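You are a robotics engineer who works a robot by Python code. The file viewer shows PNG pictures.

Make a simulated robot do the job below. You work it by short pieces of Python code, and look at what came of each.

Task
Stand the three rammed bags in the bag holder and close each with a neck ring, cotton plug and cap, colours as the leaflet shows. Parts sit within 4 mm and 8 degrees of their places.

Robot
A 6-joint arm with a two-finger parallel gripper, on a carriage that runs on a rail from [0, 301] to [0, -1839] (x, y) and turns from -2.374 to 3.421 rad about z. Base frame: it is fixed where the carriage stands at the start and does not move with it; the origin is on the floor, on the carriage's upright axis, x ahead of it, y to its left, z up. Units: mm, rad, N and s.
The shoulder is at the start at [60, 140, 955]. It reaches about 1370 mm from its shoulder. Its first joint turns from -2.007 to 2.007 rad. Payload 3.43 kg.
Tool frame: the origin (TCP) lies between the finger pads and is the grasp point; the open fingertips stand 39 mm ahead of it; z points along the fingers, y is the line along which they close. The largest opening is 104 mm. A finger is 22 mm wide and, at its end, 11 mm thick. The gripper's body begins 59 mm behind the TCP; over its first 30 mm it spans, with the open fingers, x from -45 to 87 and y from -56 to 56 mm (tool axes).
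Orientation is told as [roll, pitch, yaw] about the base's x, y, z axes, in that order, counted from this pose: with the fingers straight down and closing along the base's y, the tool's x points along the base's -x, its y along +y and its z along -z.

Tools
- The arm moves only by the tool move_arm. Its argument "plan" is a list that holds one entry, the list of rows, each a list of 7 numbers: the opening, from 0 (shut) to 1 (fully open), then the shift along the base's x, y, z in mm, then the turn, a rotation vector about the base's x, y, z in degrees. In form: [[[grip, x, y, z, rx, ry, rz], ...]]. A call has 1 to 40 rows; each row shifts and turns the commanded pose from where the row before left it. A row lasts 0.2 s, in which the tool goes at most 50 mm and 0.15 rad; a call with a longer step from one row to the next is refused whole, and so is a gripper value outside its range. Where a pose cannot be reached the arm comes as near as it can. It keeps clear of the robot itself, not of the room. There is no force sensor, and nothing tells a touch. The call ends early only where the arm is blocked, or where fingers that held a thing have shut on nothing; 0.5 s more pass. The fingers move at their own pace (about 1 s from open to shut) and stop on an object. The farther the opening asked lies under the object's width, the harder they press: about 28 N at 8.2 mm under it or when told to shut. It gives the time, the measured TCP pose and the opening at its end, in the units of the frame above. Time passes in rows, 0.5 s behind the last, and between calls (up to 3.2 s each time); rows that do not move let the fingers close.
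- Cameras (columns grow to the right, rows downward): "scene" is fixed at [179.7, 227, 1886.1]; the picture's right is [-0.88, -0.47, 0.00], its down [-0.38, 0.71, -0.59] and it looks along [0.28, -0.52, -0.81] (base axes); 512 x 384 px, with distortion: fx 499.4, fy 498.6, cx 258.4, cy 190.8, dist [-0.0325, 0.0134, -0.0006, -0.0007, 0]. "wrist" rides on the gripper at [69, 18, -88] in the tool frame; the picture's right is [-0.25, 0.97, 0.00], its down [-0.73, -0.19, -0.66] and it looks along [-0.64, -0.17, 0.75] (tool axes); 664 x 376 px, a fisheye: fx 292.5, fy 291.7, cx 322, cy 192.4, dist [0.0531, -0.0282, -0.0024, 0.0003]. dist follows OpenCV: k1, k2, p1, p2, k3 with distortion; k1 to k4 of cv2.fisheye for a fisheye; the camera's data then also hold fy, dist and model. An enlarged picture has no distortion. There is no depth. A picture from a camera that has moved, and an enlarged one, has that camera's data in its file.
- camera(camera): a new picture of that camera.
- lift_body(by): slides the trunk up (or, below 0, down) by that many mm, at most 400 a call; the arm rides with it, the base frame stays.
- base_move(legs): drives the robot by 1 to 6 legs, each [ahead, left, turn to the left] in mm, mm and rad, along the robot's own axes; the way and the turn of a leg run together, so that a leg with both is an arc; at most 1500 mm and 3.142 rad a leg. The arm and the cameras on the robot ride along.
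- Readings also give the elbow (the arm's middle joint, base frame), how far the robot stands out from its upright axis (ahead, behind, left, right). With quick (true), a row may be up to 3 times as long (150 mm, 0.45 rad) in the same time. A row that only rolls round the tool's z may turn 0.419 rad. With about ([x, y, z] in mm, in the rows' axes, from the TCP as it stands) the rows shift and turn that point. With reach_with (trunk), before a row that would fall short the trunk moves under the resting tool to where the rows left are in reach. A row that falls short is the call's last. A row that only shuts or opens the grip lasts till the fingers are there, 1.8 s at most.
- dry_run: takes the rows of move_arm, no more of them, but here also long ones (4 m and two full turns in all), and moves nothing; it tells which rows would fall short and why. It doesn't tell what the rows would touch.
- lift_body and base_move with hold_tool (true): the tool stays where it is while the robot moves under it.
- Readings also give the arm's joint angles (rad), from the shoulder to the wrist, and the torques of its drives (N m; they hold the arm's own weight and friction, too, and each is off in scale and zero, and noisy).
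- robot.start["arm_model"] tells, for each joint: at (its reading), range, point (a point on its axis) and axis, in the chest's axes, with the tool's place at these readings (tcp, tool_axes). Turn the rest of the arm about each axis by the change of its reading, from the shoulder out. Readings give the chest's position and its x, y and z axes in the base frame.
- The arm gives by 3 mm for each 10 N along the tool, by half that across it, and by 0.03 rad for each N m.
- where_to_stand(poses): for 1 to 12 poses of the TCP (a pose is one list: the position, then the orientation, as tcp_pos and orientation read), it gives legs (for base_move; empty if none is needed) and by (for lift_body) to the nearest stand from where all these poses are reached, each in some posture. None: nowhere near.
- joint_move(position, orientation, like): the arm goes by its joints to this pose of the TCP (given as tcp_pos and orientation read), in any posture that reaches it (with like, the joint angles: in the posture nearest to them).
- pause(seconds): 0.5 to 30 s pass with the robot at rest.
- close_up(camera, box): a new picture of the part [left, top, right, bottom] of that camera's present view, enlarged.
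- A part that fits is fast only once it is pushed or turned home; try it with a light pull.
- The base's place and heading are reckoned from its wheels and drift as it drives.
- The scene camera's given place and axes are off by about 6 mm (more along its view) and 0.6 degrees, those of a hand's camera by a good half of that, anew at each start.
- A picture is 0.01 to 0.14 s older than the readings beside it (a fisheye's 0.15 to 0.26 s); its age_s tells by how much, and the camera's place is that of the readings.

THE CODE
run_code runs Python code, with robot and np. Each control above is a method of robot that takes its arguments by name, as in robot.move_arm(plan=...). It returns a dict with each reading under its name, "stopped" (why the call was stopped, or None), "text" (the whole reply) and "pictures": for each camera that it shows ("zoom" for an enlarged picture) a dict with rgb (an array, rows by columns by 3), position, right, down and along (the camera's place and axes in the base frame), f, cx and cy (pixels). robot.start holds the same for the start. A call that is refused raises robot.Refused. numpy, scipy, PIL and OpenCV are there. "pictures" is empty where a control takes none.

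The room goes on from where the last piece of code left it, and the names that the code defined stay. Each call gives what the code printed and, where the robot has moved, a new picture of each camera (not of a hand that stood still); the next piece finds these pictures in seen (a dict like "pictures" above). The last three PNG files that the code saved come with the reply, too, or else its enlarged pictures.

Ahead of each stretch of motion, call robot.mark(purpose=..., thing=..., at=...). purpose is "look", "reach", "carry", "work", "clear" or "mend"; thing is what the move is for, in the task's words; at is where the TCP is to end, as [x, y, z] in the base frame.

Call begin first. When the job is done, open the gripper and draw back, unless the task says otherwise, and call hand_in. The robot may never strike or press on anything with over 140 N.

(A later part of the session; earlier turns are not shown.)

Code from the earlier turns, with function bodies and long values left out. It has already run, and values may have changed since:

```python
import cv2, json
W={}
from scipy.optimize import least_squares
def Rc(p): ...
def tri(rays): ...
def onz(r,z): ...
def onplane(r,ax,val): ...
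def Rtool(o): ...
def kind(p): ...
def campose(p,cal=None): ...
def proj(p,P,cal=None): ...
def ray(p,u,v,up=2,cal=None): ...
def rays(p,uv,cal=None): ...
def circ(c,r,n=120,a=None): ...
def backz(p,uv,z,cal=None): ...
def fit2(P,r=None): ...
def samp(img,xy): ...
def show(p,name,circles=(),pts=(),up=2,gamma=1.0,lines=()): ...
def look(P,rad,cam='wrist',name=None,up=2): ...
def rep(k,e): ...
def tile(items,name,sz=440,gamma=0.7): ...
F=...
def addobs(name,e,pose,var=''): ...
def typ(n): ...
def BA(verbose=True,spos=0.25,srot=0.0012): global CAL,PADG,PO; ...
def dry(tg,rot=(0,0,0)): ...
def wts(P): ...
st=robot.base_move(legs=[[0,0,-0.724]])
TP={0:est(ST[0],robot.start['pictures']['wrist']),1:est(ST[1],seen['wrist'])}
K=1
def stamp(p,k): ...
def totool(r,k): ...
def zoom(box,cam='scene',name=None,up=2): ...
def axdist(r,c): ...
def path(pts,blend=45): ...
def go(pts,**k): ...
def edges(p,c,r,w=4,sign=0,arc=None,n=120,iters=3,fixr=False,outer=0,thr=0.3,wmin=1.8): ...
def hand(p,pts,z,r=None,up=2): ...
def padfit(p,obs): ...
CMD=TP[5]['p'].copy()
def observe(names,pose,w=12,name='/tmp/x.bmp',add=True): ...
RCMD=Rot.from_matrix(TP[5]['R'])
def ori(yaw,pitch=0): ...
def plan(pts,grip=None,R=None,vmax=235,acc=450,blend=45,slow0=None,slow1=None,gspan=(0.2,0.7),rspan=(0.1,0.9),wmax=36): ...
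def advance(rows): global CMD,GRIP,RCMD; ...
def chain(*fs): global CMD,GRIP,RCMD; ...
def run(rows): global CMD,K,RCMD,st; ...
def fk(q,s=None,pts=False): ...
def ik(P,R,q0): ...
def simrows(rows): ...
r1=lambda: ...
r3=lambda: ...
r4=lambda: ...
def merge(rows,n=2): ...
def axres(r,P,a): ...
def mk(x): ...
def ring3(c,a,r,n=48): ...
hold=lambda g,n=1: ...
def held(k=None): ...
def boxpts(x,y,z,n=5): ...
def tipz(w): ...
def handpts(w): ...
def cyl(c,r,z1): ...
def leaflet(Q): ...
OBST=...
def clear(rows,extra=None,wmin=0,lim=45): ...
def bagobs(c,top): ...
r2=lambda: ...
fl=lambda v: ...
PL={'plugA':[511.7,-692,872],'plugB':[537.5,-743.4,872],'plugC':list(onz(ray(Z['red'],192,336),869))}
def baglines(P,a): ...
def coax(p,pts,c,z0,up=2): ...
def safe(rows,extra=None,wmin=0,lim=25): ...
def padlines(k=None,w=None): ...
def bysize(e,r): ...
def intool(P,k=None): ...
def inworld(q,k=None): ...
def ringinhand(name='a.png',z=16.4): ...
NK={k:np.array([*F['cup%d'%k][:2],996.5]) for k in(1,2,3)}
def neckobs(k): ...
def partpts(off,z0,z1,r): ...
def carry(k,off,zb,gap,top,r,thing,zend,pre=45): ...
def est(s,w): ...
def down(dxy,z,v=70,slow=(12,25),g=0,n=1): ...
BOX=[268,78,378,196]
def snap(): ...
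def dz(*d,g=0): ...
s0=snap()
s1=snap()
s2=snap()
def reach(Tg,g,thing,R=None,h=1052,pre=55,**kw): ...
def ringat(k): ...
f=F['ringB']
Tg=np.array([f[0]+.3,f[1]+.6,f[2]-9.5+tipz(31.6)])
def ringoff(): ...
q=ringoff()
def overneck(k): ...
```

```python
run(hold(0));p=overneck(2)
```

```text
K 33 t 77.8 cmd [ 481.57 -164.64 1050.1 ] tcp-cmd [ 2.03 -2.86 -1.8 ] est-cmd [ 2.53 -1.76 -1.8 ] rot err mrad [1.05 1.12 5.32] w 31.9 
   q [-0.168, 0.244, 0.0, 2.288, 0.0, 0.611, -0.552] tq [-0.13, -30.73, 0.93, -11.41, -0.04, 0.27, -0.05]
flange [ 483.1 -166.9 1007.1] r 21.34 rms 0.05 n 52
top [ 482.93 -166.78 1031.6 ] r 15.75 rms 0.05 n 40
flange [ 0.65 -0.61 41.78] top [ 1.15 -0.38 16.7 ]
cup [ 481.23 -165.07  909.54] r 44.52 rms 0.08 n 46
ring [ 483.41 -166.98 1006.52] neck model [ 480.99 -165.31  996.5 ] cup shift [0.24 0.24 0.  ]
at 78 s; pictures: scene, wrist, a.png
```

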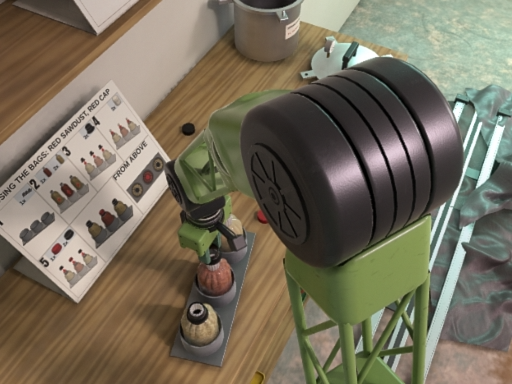

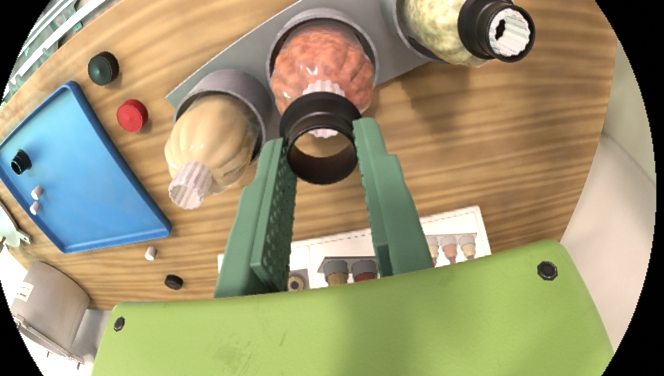

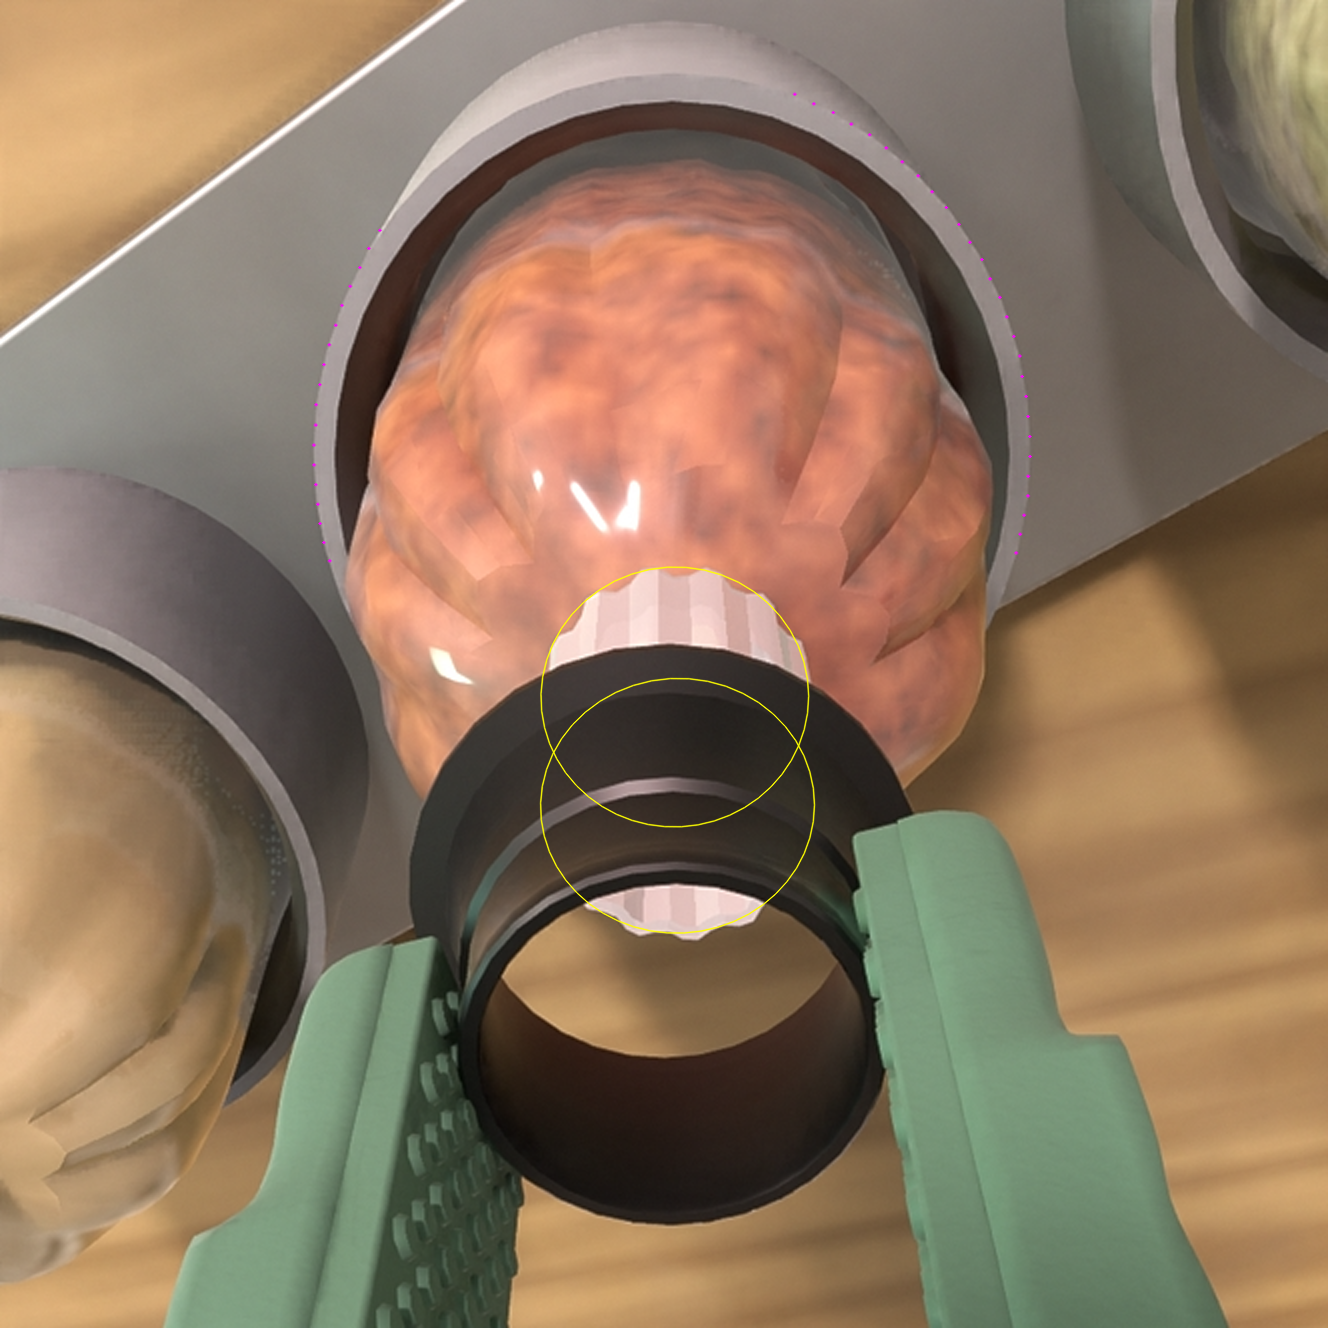

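```python
run(down([-1.3,1.1],1008,v=45));s1=snap()
tile([(s1,[],[])],'a.png',sz=560,gamma=1)
```

```text
K 34 t 79.5 cmd [ 480.27 -163.54 1008.  ] tcp-cmd [ 0.93 -1.66  6.6 ] est-cmd [ 1.81 -1.37  5.96] rot err mrad [-0.    0.48  4.05] w 31.9 
   q [-0.168, 0.288, 0.0, 2.33, 0.0, 0.525, -0.55] tq [-0.39, -22.34, 0.63, -5.11, 0.23, -0.03, -0.01]
at 80 s; pictures: scene, wrist, a.png
```

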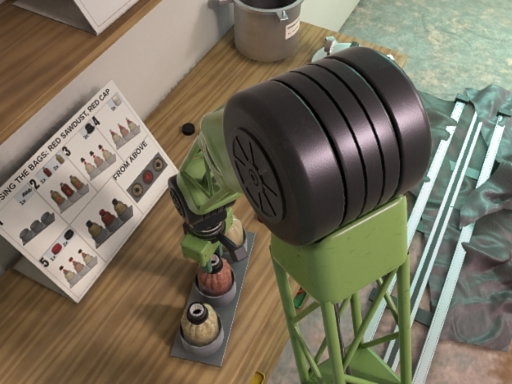

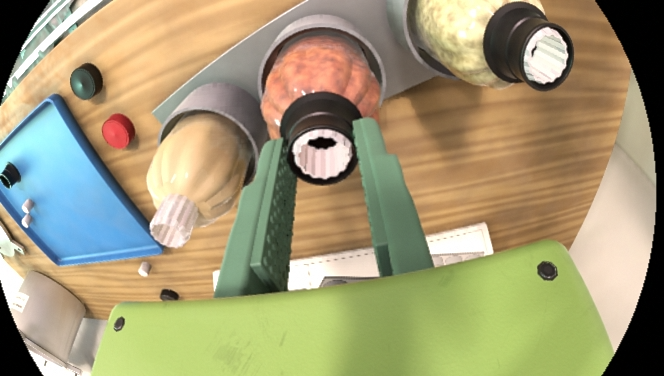

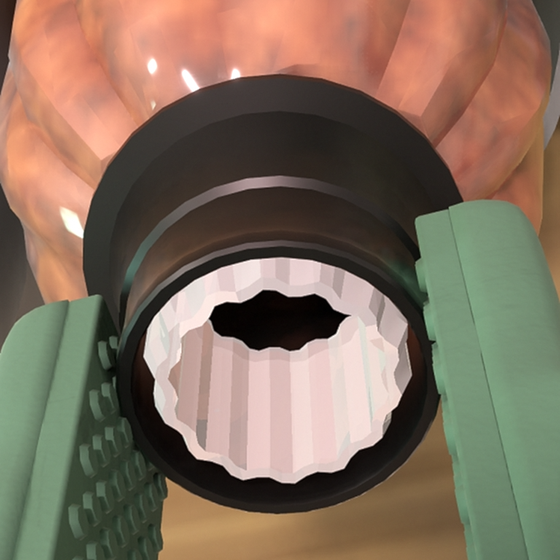

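```python
run(dz(3,3,2,1.2,0));s2=snap()
tile([(s1,[],[]),(s2,[],[])],'a.png',sz=560,gamma=1)
```

```text
K 35 t 80.7 cmd [ 480.27 -163.54 1017.2 ] tcp-cmd [ 0.13  0.64 -0.7 ] est-cmd [ 1.19 -0.79 -0.54] rot err mrad [1.01 0.08 2.82] w 31.9 
   q [-0.168, 0.283, 0.0, 2.328, 0.002, 0.531, -0.55] tq [-0.43, -32.72, 0.85, -10.59, -0.1, 0.02, -0.07]
at 81 s; pictures: scene, wrist, a.png
```

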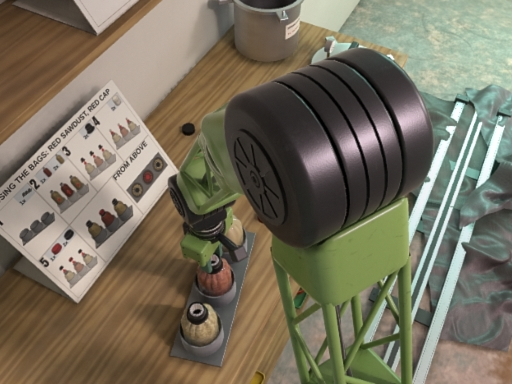

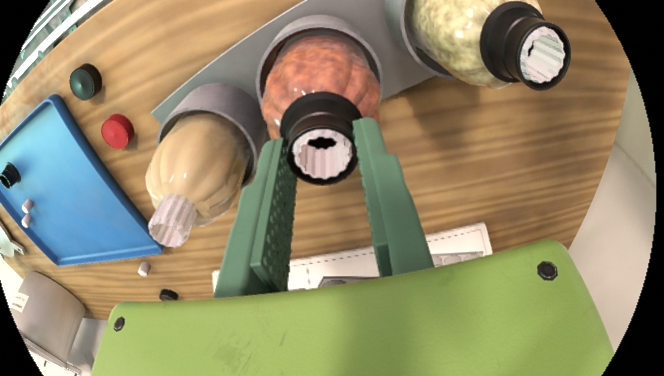

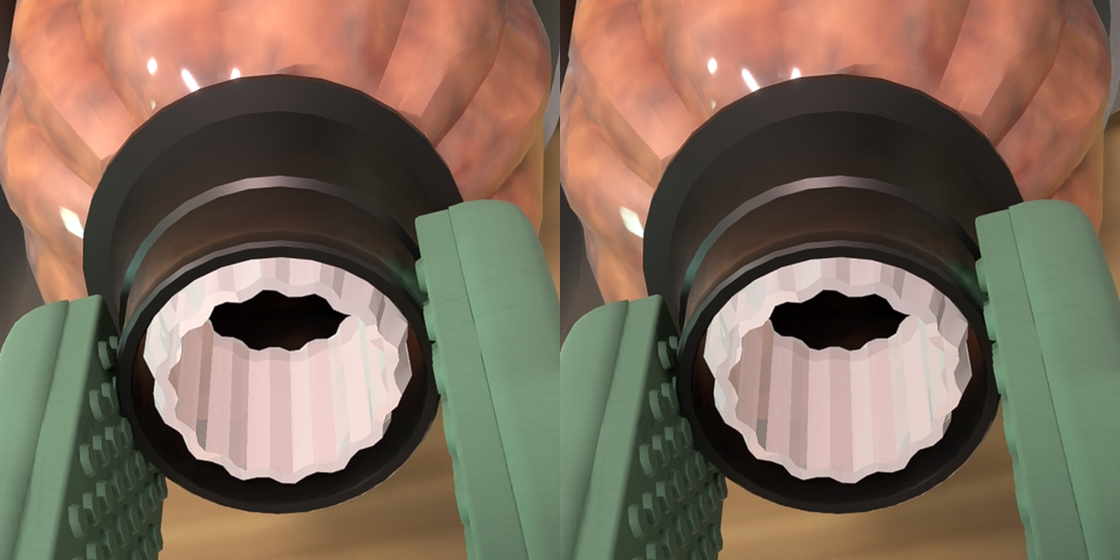

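```python
robot.mark(purpose='clear',thing='second neck ring',at=fl([CMD[0],CMD[1],1052]))
run(dz(-3.4)+hold(48/104));assert st['gripper_width']>44
f=F['ringC'];Tg=np.array([f[0]+.3,f[1]+.6,f[2]-9.5+tipz(31.6)])
run(reach(Tg,48/104,'third neck ring'));q=ringat('ringC')
```

```text
K 36 t 81.4 cmd [ 480.27 -163.54 1013.8 ] tcp-cmd [1.23 0.24 0.5 ] est-cmd [ 1.14 -0.25 -0.38] rot err mrad [1.45 0.91 3.05] w 48.0 
   q [-0.168, 0.288, 0.0, 2.332, 0.002, 0.524, -0.55] tq [-0.36, -31.22, 1.06, -9.85, 0.03, 0.07, -0.12]
19 rows; clearances {('finger', 'bag2'): (8.3, 0), ('finger', 'ringC'): (6.9, 16), ('finger', 'table'): (14.9, 18)}
K 37 t 85.4 cmd [ 448.74 -678.59  892.89] tcp-cmd [ 0.86 -0.91  0.31] est-cmd [ 1.6  -1.86  0.06] rot err mrad [0.36 0.58 3.44] w 48.0 
   q [0.379, 0.796, 0.0, 1.573, 0.0, 0.773, -1.096] tq [-0.51, -62.35, 0.94, -12.4, 0.13, 0.09, -0.16]
ringC@37 [ 448.26 -678.97  876.19] r 15.92 rms 0.05 n 64
in tool [ 2.07  1.48 16.77] by size [ 2.58  1.6  15.97]
at 85 s; pictures: scene, wrist, a.png
```

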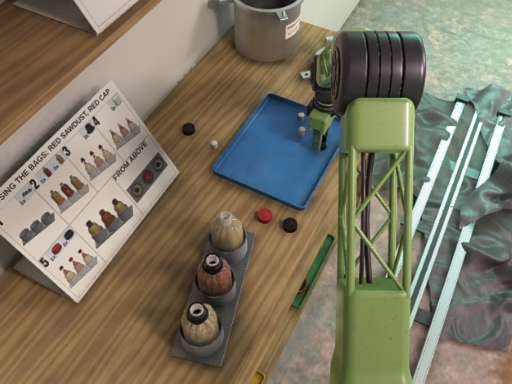

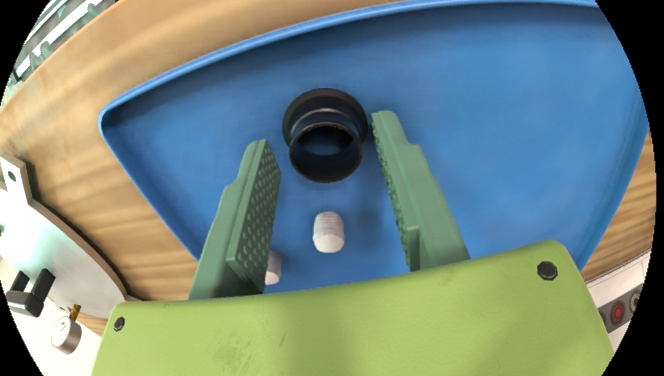

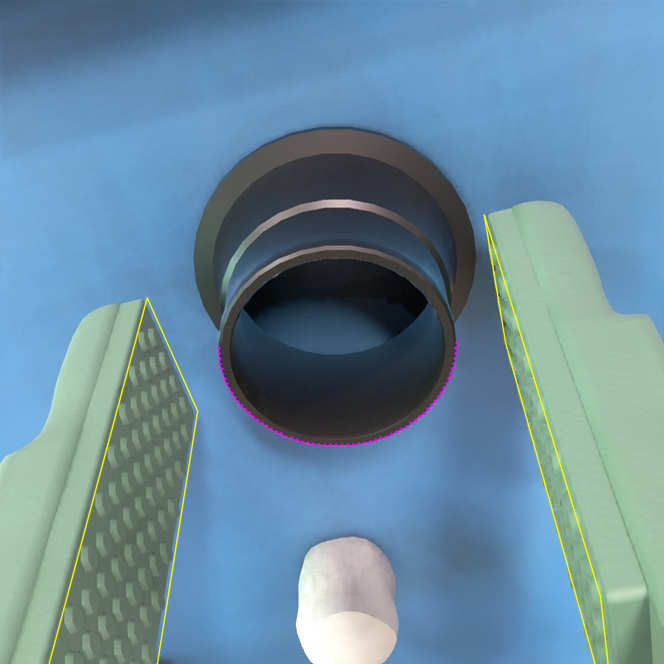

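```python
W['plugA37']=look(np.array(PL['plugA'])-[0,0,10],22,name='b.png')
def carry(k,off,zb,gap,top,r,thing,zend,pre=45,bias=(-0.9,0.7),R=None):
    d=(R or RCMD).apply([*off,0]);T=np.array([NK[k][0]-d[0]+bias[0],NK[k][1]-d[1]+bias[1],top+gap+zb]);h=T[2]+22
    u=(T-CMD)[:2];L=np.linalg.norm(u);u/=L;s3=(NK[3][:2]-CMD[:2])@u
    pts=[CMD+[0,0,pre+25],[*(CMD[:2]+u*max(s3-85,10)),h],[T[0],T[1],h],T]
    rows=plan(pts,blend=[pre,70,30],acc=350,vmax=215,slow0=(6,50),slow1=(9,28),R=R)+hold(0)
    safe(rows,partpts(off,zb-15,zb,r),st['gripper_width'])
    robot.mark(purpose='carry',thing=thing,at=fl([T[0],T[1],zend]));return rows
run([[40/104,-1.3,0.8,0.3,0,0,0]]+hold(0,2));q=ringoff();assert 29<st['gripper_width']<33 and abs(q[0])<4
del OBST['ringC'];OBST['ring2']=cyl(NK[2],21.5,998.5)
run(carry(3,q[:2],41.6,12,996.5,21.5,'third neck ring',1014.5));p=overneck(3)
```

```text
K 38 t 86.3 cmd [ 447.44 -677.79  893.19] tcp-cmd [ 2.46 -1.61  1.61] est-cmd [ 2.14 -1.68  0.29] rot err mrad [0.35 0.5  3.77] w 31.6 
   q [0.379, 0.794, 0.0, 1.578, 0.0, 0.771, -1.096] tq [-0.46, -59.84, 1.08, -11.76, -0.02, -0.04, -0.14]
flange [ 448.75 -679.73  852.28] r 21.33 rms 0.06 n 51
top [ 448.47 -679.72  876.78] r 15.96 rms 0.07 n 42
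flange [ 0.47 -0.36 41.83] top [ 1.1  -0.25 16.7 ]
18 rows; clearances {('finger', 'table'): (20.0, 0), ('held', 'table'): (4.6, 0), ('held', 'bag3'): (9.5, 16), ('finger', 'bag3'): (24.9, 16)}
K 39 t 90.3 cmd [ 509.41 -270.43 1050.1 ] tcp-cmd [1.89 1.03 0.4 ] est-cmd [ 1.62  0.89 -0.19] rot err mrad [1.02 0.73 3.6 ] w 31.6 
   q [-0.042, 0.332, 0.0, 2.128, 0.0, 0.682, -0.675] tq [-0.51, -37.04, 0.35, -12.09, -0.04, 0.23, -0.1]
flange [ 510.36 -269.82 1008.71] r 21.43 rms 0.05 n 54
top [ 509.51 -269.95 1033.21] r 16.34 rms 0.08 n 36
flange [ 0.66 -0.32 41.19] top [ 1.52 -0.43 16.7 ]
cup [ 510.33 -271.09  909.54] r 44.52 rms 0.06 n 42
ring [ 510.35 -269.82 1008.73] neck model [ 509.84 -271.48  996.5 ] cup shift [0.49 0.39 0.  ]
at 90 s; pictures: scene, wrist, b.png, a.png
```

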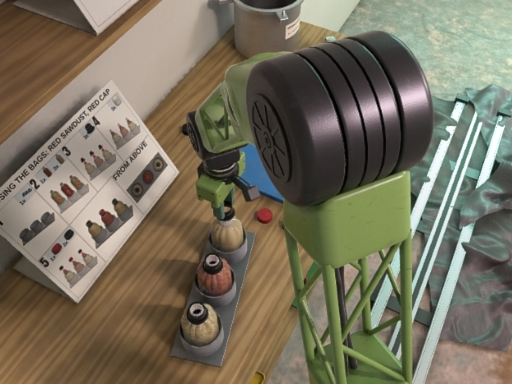

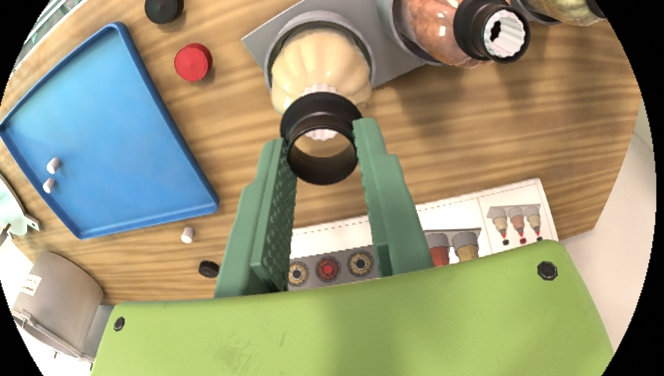

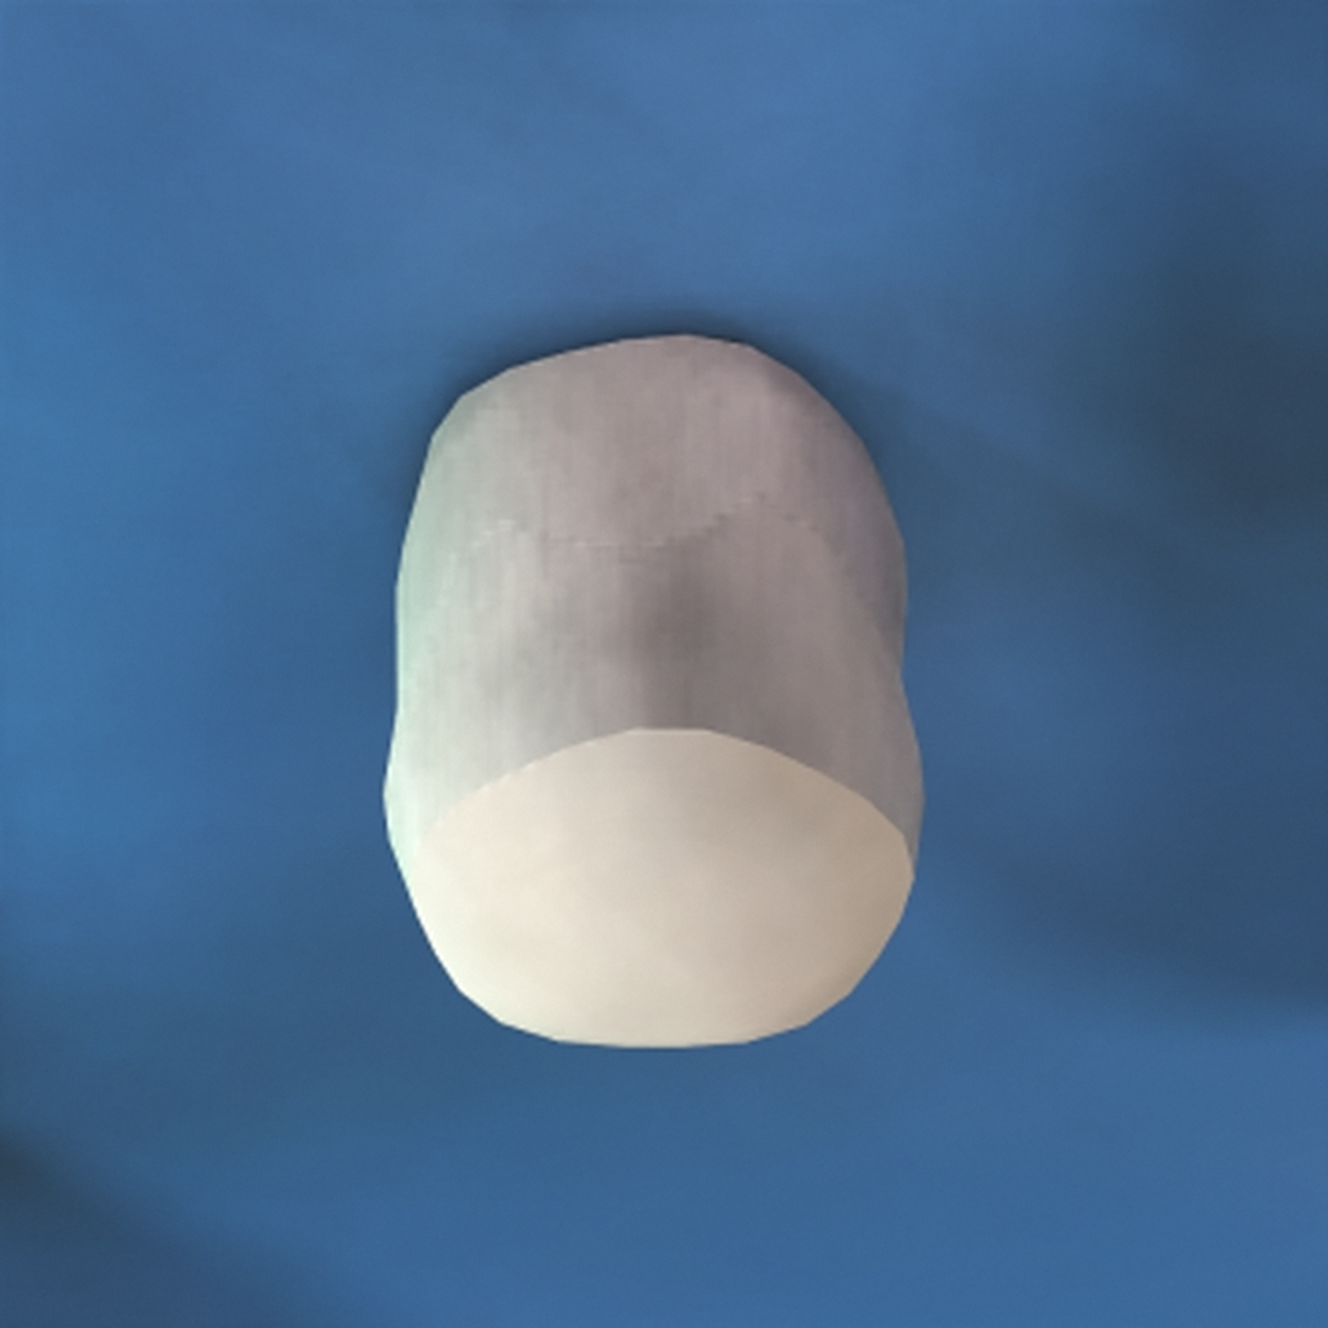

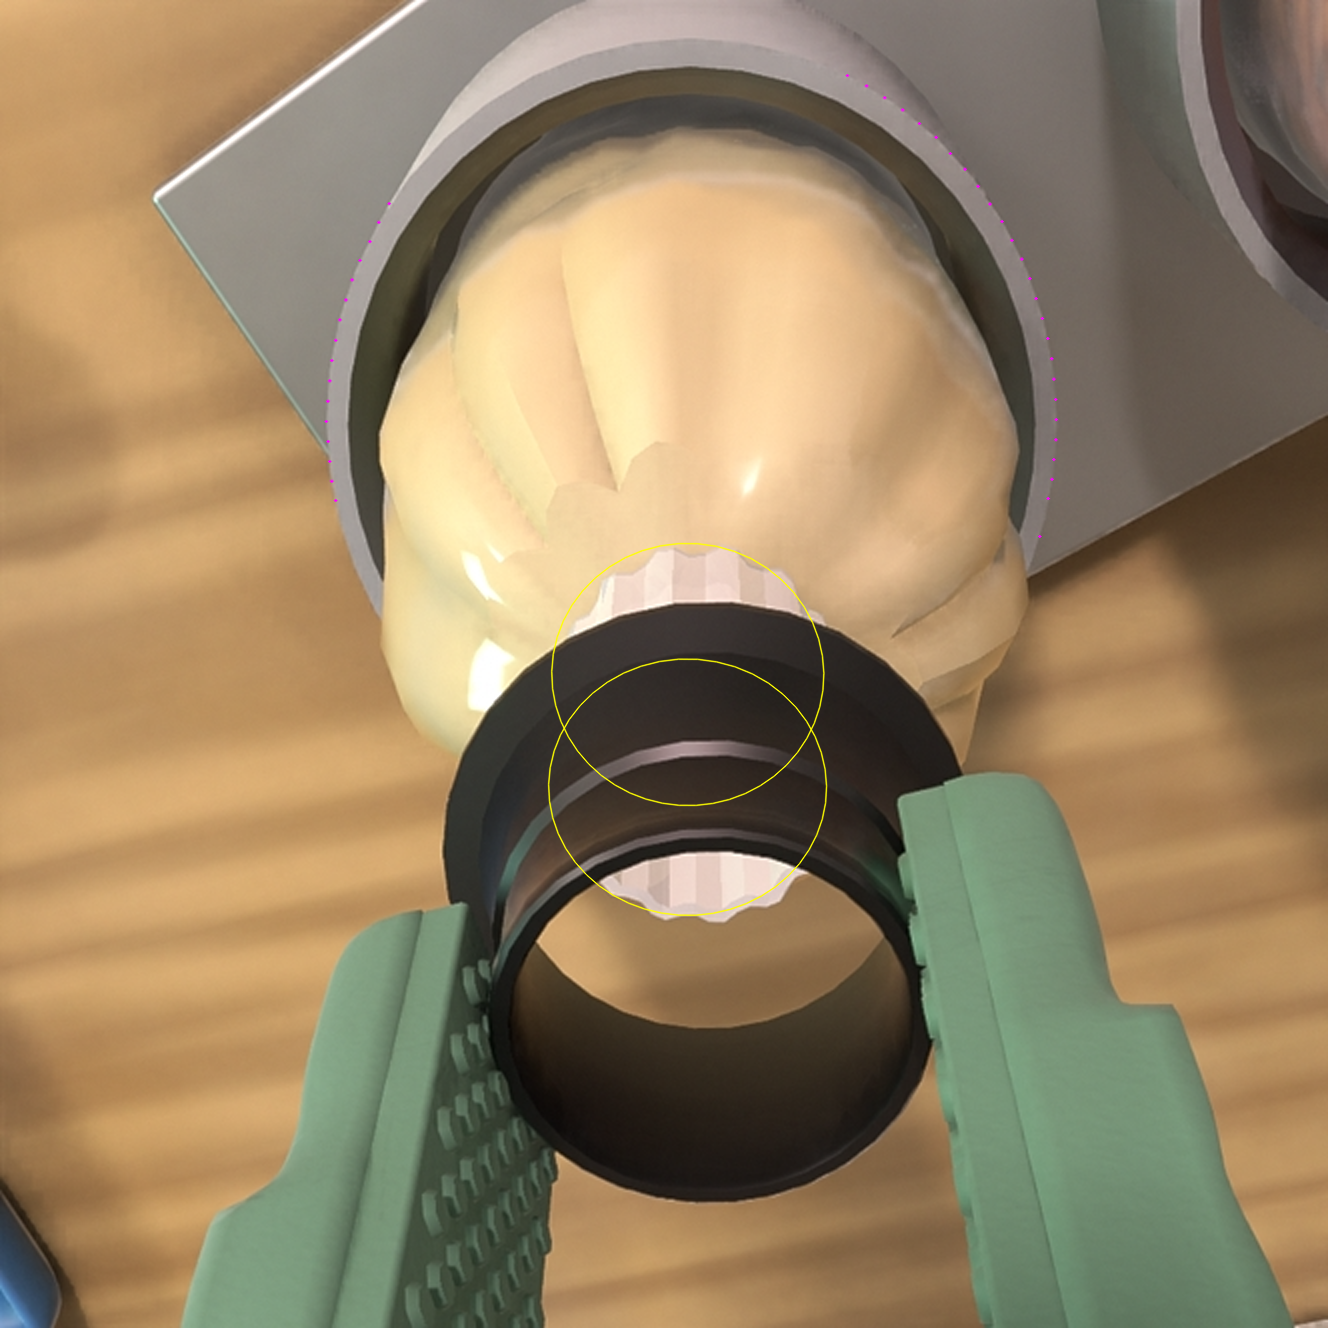

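```python
observe(['capR','capK2'],K,w=14)
run(down([0.3,-0.6],1008,v=45));s1=snap()
assert TP[K]['p'][2]<1015.8
run(dz(3,3,2,1.2,0));s2=snap()
tile([(s1,[],[]),(s2,[],[])],'a.png',sz=560,gamma=1)
W['ring2top']=look(NK[2],24,name='b.png')
```

```text
capR@39 [ 476.41 -394.57  861.53] r 18.33 rms 0.04 n 65
capK2@39 [ 803.93 -557.22  861.53] r 18.27 rms 0.07 n 65
K 40 t 91.9 cmd [ 509.71 -271.03 1008.  ] tcp-cmd [1.19 0.33 6.7 ] est-cmd [ 1.39 -0.3   5.83] rot err mrad [0.15 0.75 3.33] w 31.6 
   q [-0.04, 0.375, 0.0, 2.161, 0.0, 0.607, -0.677] tq [-0.75, -27.03, 0.82, -4.5, -0.09, 0.29, -0.09]
K 41 t 93.0 cmd [ 509.71 -271.03 1017.2 ] tcp-cmd [ 0.39  0.23 -0.3 ] est-cmd [ 1.05 -0.36 -1.  ] rot err mrad [1.46 1.72 4.18] w 31.6 
   q [-0.04, 0.372, 0.0, 2.159, 0.0, 0.613, -0.679] tq [-0.22, -39.76, 0.89, -11.89, 0.04, 0.25, -0.1]
at 93 s; pictures: scene, wrist, a.png, b.png
```

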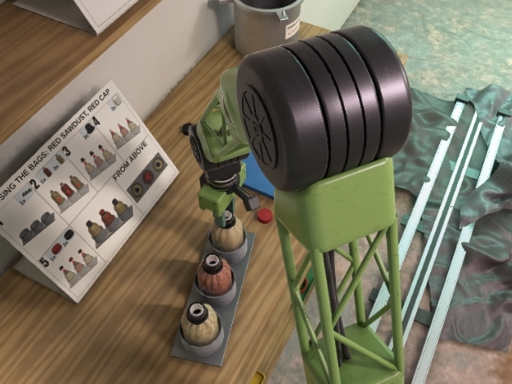

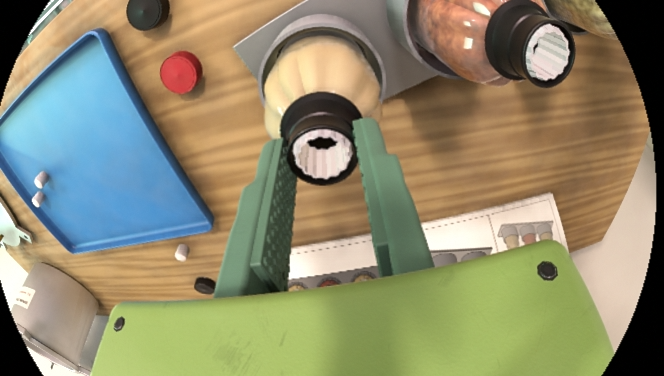

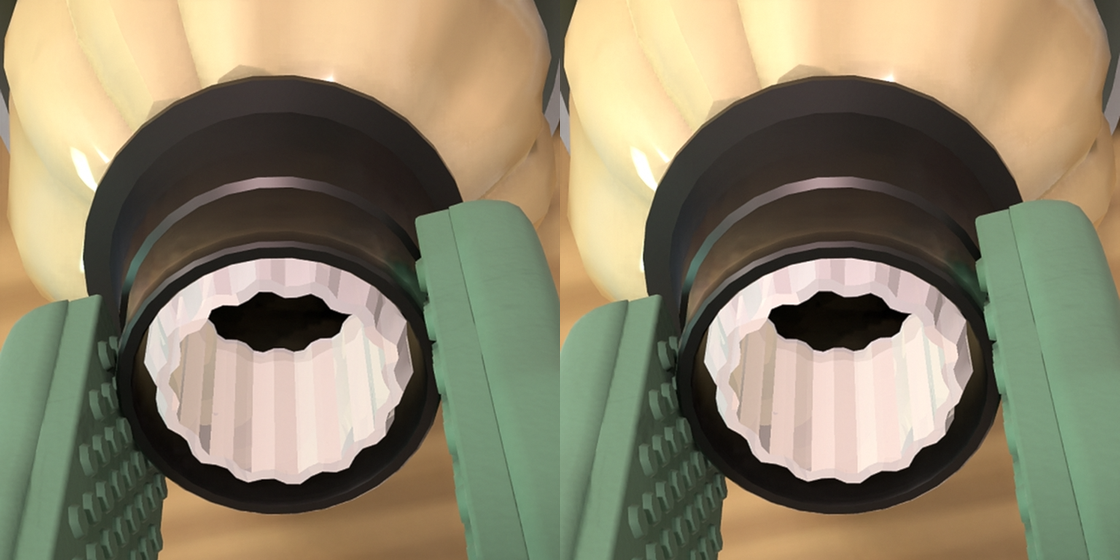

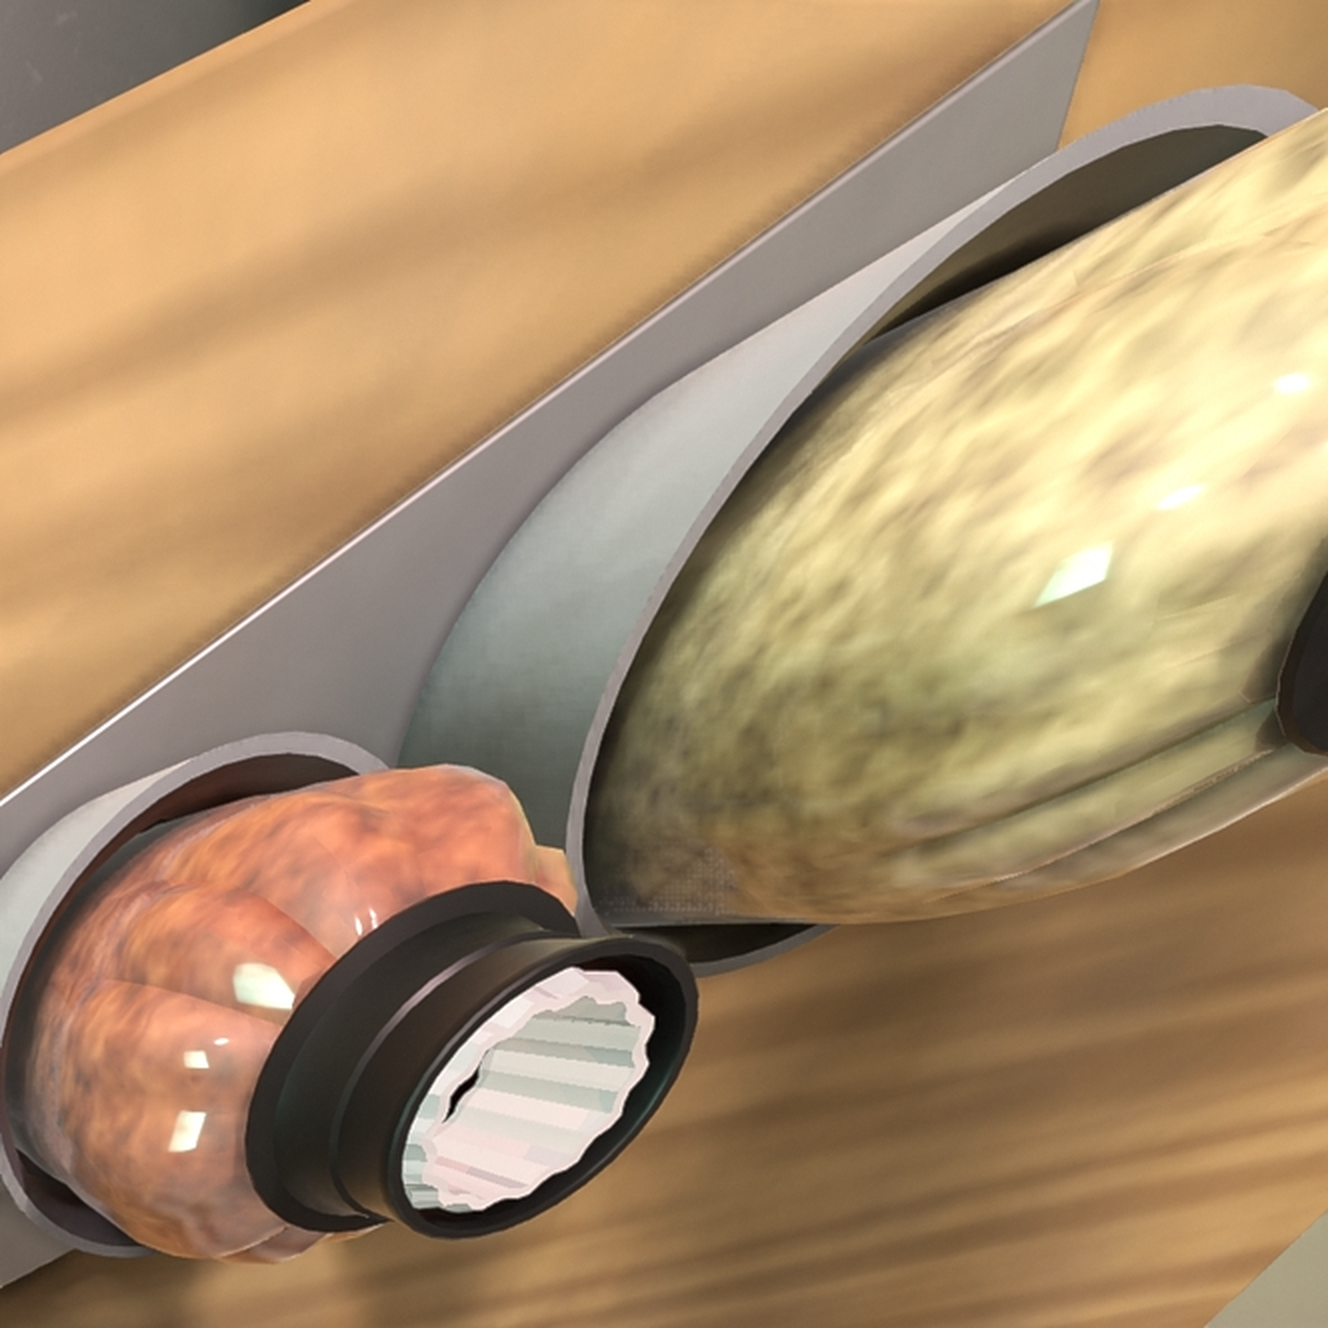

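```python
zoom([490,205,562,262],'wrist',name='a.png')
BA(False,0.8,0.001)
def plugmask(p,c):
    im=p['rgb'];u=proj(p,np.array(c)-[0,0,10])[0]
    hull=lambda r,z0,z1:cv2.convexHull(np.vstack([proj(p,circ([c[0],c[1],c[2]+z],r,36)) for z in(z0,z1)]).astype(np.int32))
    m=np.full(im.shape[:2],cv2.GC_BGD,np.uint8)
    cv2.fillConvexPoly(m,hull(15,-26,5),int(cv2.GC_PR_BGD));cv2.fillConvexPoly(m,hull(9.3,-20,0),int(cv2.GC_PR_FGD));cv2.fillConvexPoly(m,hull(5,-16,-2),int(cv2.GC_FGD))
    cv2.grabCut(np.ascontiguousarray(im),m,None,np.zeros((1,65)),np.zeros((1,65)),4,cv2.GC_INIT_WITH_MASK)
    cs,_=cv2.findContours(((m==1)|(m==3)).astype(np.uint8),cv2.RETR_EXTERNAL,cv2.CHAIN_APPROX_NONE);c=max(cs,key=cv2.contourArea)[:,0].astype(float)
    return c[::max(1,len(c)//60)]
def hulldist(p,uv,Q):
    h=cv2.convexHull(proj(p,Q).astype(np.float32));o,_=campose(p);sc=(Q.mean(0)-o)@campose(p)[1][:,2]/p['f']
    return np.array([cv2.pointPolygonTest(h,(float(a),float(b)),True) for a,b in uv])*sc
def plugQ(x): return np.vstack([circ([x[0],x[1],x[2]+z],x[3]-d,40) for z,d in((0,1),(-2,0),(-x[4]+2,0),(-x[4],1))])
items=[]
for k in PL:
    V=[(W[n],plugmask(W[n],PL[k])) for n in W if n.startswith(k)]
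    s=least_squares(lambda x:np.concatenate([hulldist(p,uv,plugQ(x)) for p,uv in V]),[*PL[k],9.4,21.5],loss='soft_l1',f_scale=.5,diff_step=[1e-4,1e-4,1e-4,1e-2,1e-2]);print(k,s.x,len(V),s.fun.std());PL[k]=list(s.x[:3])
    items+=[(p,[],[uv,proj(p,plugQ(s.x))]) for p,uv in V[-2:]]
tile(items,'b.png',gamma=1.5)
print({k:np.array(F[k]) for k in F})
```

```text
plugA [ 512.77 -692.87  872.93    9.2    20.01] 5 0.629113864216848
plugB [ 539.14 -743.52  872.96    9.32   20.13] 5 0.8220106870287716
plugC [ 706.05 -536.64  868.76    9.17   20.14] 3 0.7858930779423129
{'cup1': array([451.89, -58.98, 910.06,  44.5 ]), 'cup2': array([ 480.97, -165.14,  910.06,   44.5 ]), 'cup3': array([ 509.85, -271.25,  910.06,   44.5 ]), 'ringA': array([ 617.73, -595.71,  876.78,   15.81]), 'ringB': array([ 629.73, -676.77,  876.78,   15.81]), 'ringC': array([ 448.64, -678.73,  876.78,   15.81]), 'capR': array([ 475.96, -394.52,  862.1 ,   18.3 ]), 'capK1': array([ 408.74, -399.27,  862.1 ,   18.3 ]), 'capK2': array([ 803.37, -556.98,  862.1 ,   18.3 ])}
at 93 s; pictures: a.png, b.png
```

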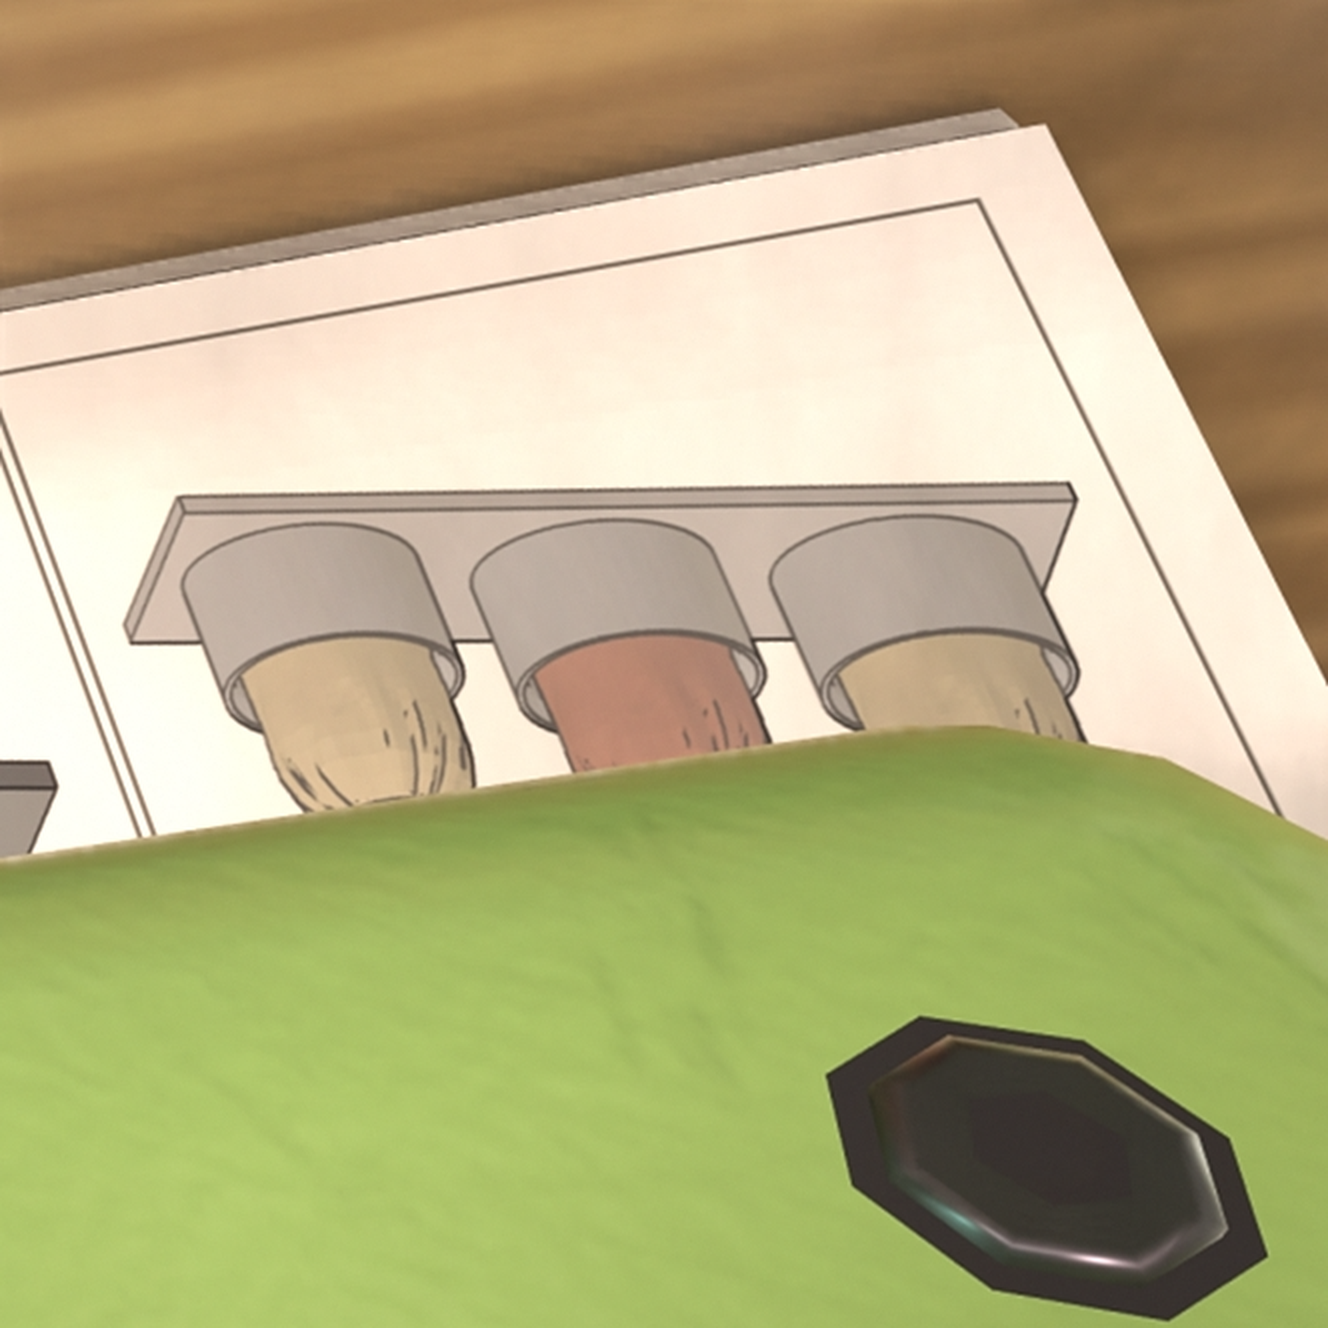

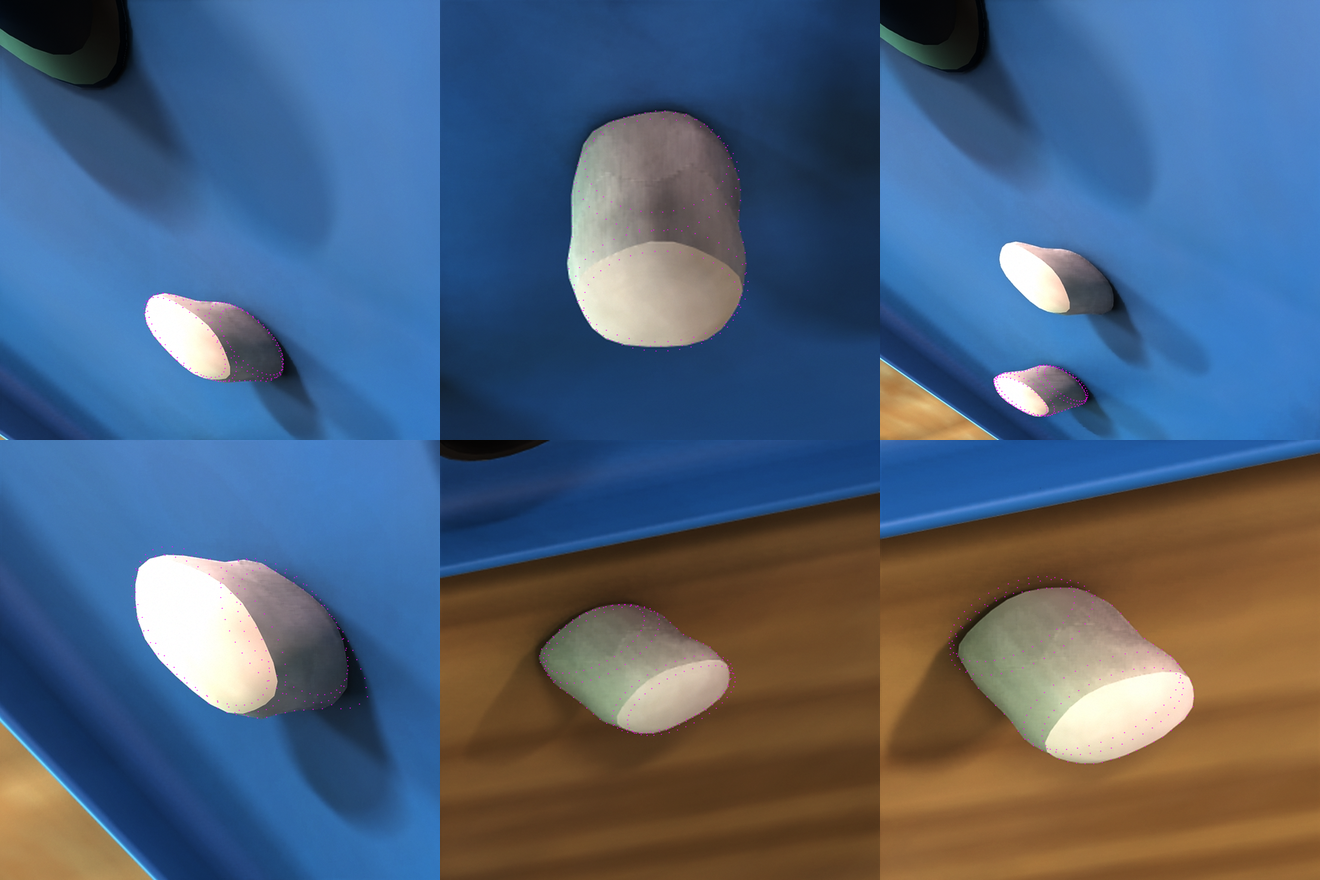

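```python
zoom([50,240,114,296],name='b.png')
for k in PL:OBST[k]=cyl(PL[k],9.6,PL[k][2]+1)
robot.mark(purpose='clear',thing='third neck ring',at=fl([CMD[0],CMD[1],1052]))
run(dz(-3.4)+hold(48/104));assert st['gripper_width']>44
f=PL['plugC'];Tg=np.array([f[0]-.5,f[1]+.6,f[2]-8+tipz(18.6)])
run(reach(Tg,36/104,'first cotton plug'))
def plugat(c,name='a.png'):
    p=look(np.array(c)-[0,0,8],30);show(p,name,circles=[(c,8.4),(np.array(c)-[0,0,18],9.2)],lines=padlines(),gamma=1.6);print('model in tool',intool(c));return p
p=plugat(f)
```

```text
K 42 t 93.8 cmd [ 509.71 -271.03 1013.8 ] tcp-cmd [ 0.29 -1.77  4.9 ] est-cmd [ 0.34 -1.14  4.08] rot err mrad [ 5.53 -0.03  3.74] w 47.7 
   q [-0.037, 0.37, 0.0, 2.157, 0.007, 0.618, -0.686] tq [-0.31, -32.03, 0.91, -7.64, 0.03, 0.29, -0.1]
15 rows; clearances {('finger', 'bag3'): (9.4, 1), ('finger', 'plugC'): (7.8, 12), ('finger', 'table'): (8.8, 14)}
K 43 t 96.9 cmd [ 705.55 -536.04  884.74] tcp-cmd [ 0.05  1.04 -0.44] est-cmd [ 0.81  0.51 -0.24] rot err mrad [-0.79  1.56  4.69] w 37.4 
   q [0.052, 0.846, 0.0, 1.471, -0.002, 0.824, -0.77] tq [-0.4, -65.71, 0.69, -12.98, -0.06, 0.13, -0.07]
model in tool [ 0.29 -1.09 15.73]
at 97 s; pictures: scene, wrist, b.png, a.png
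```

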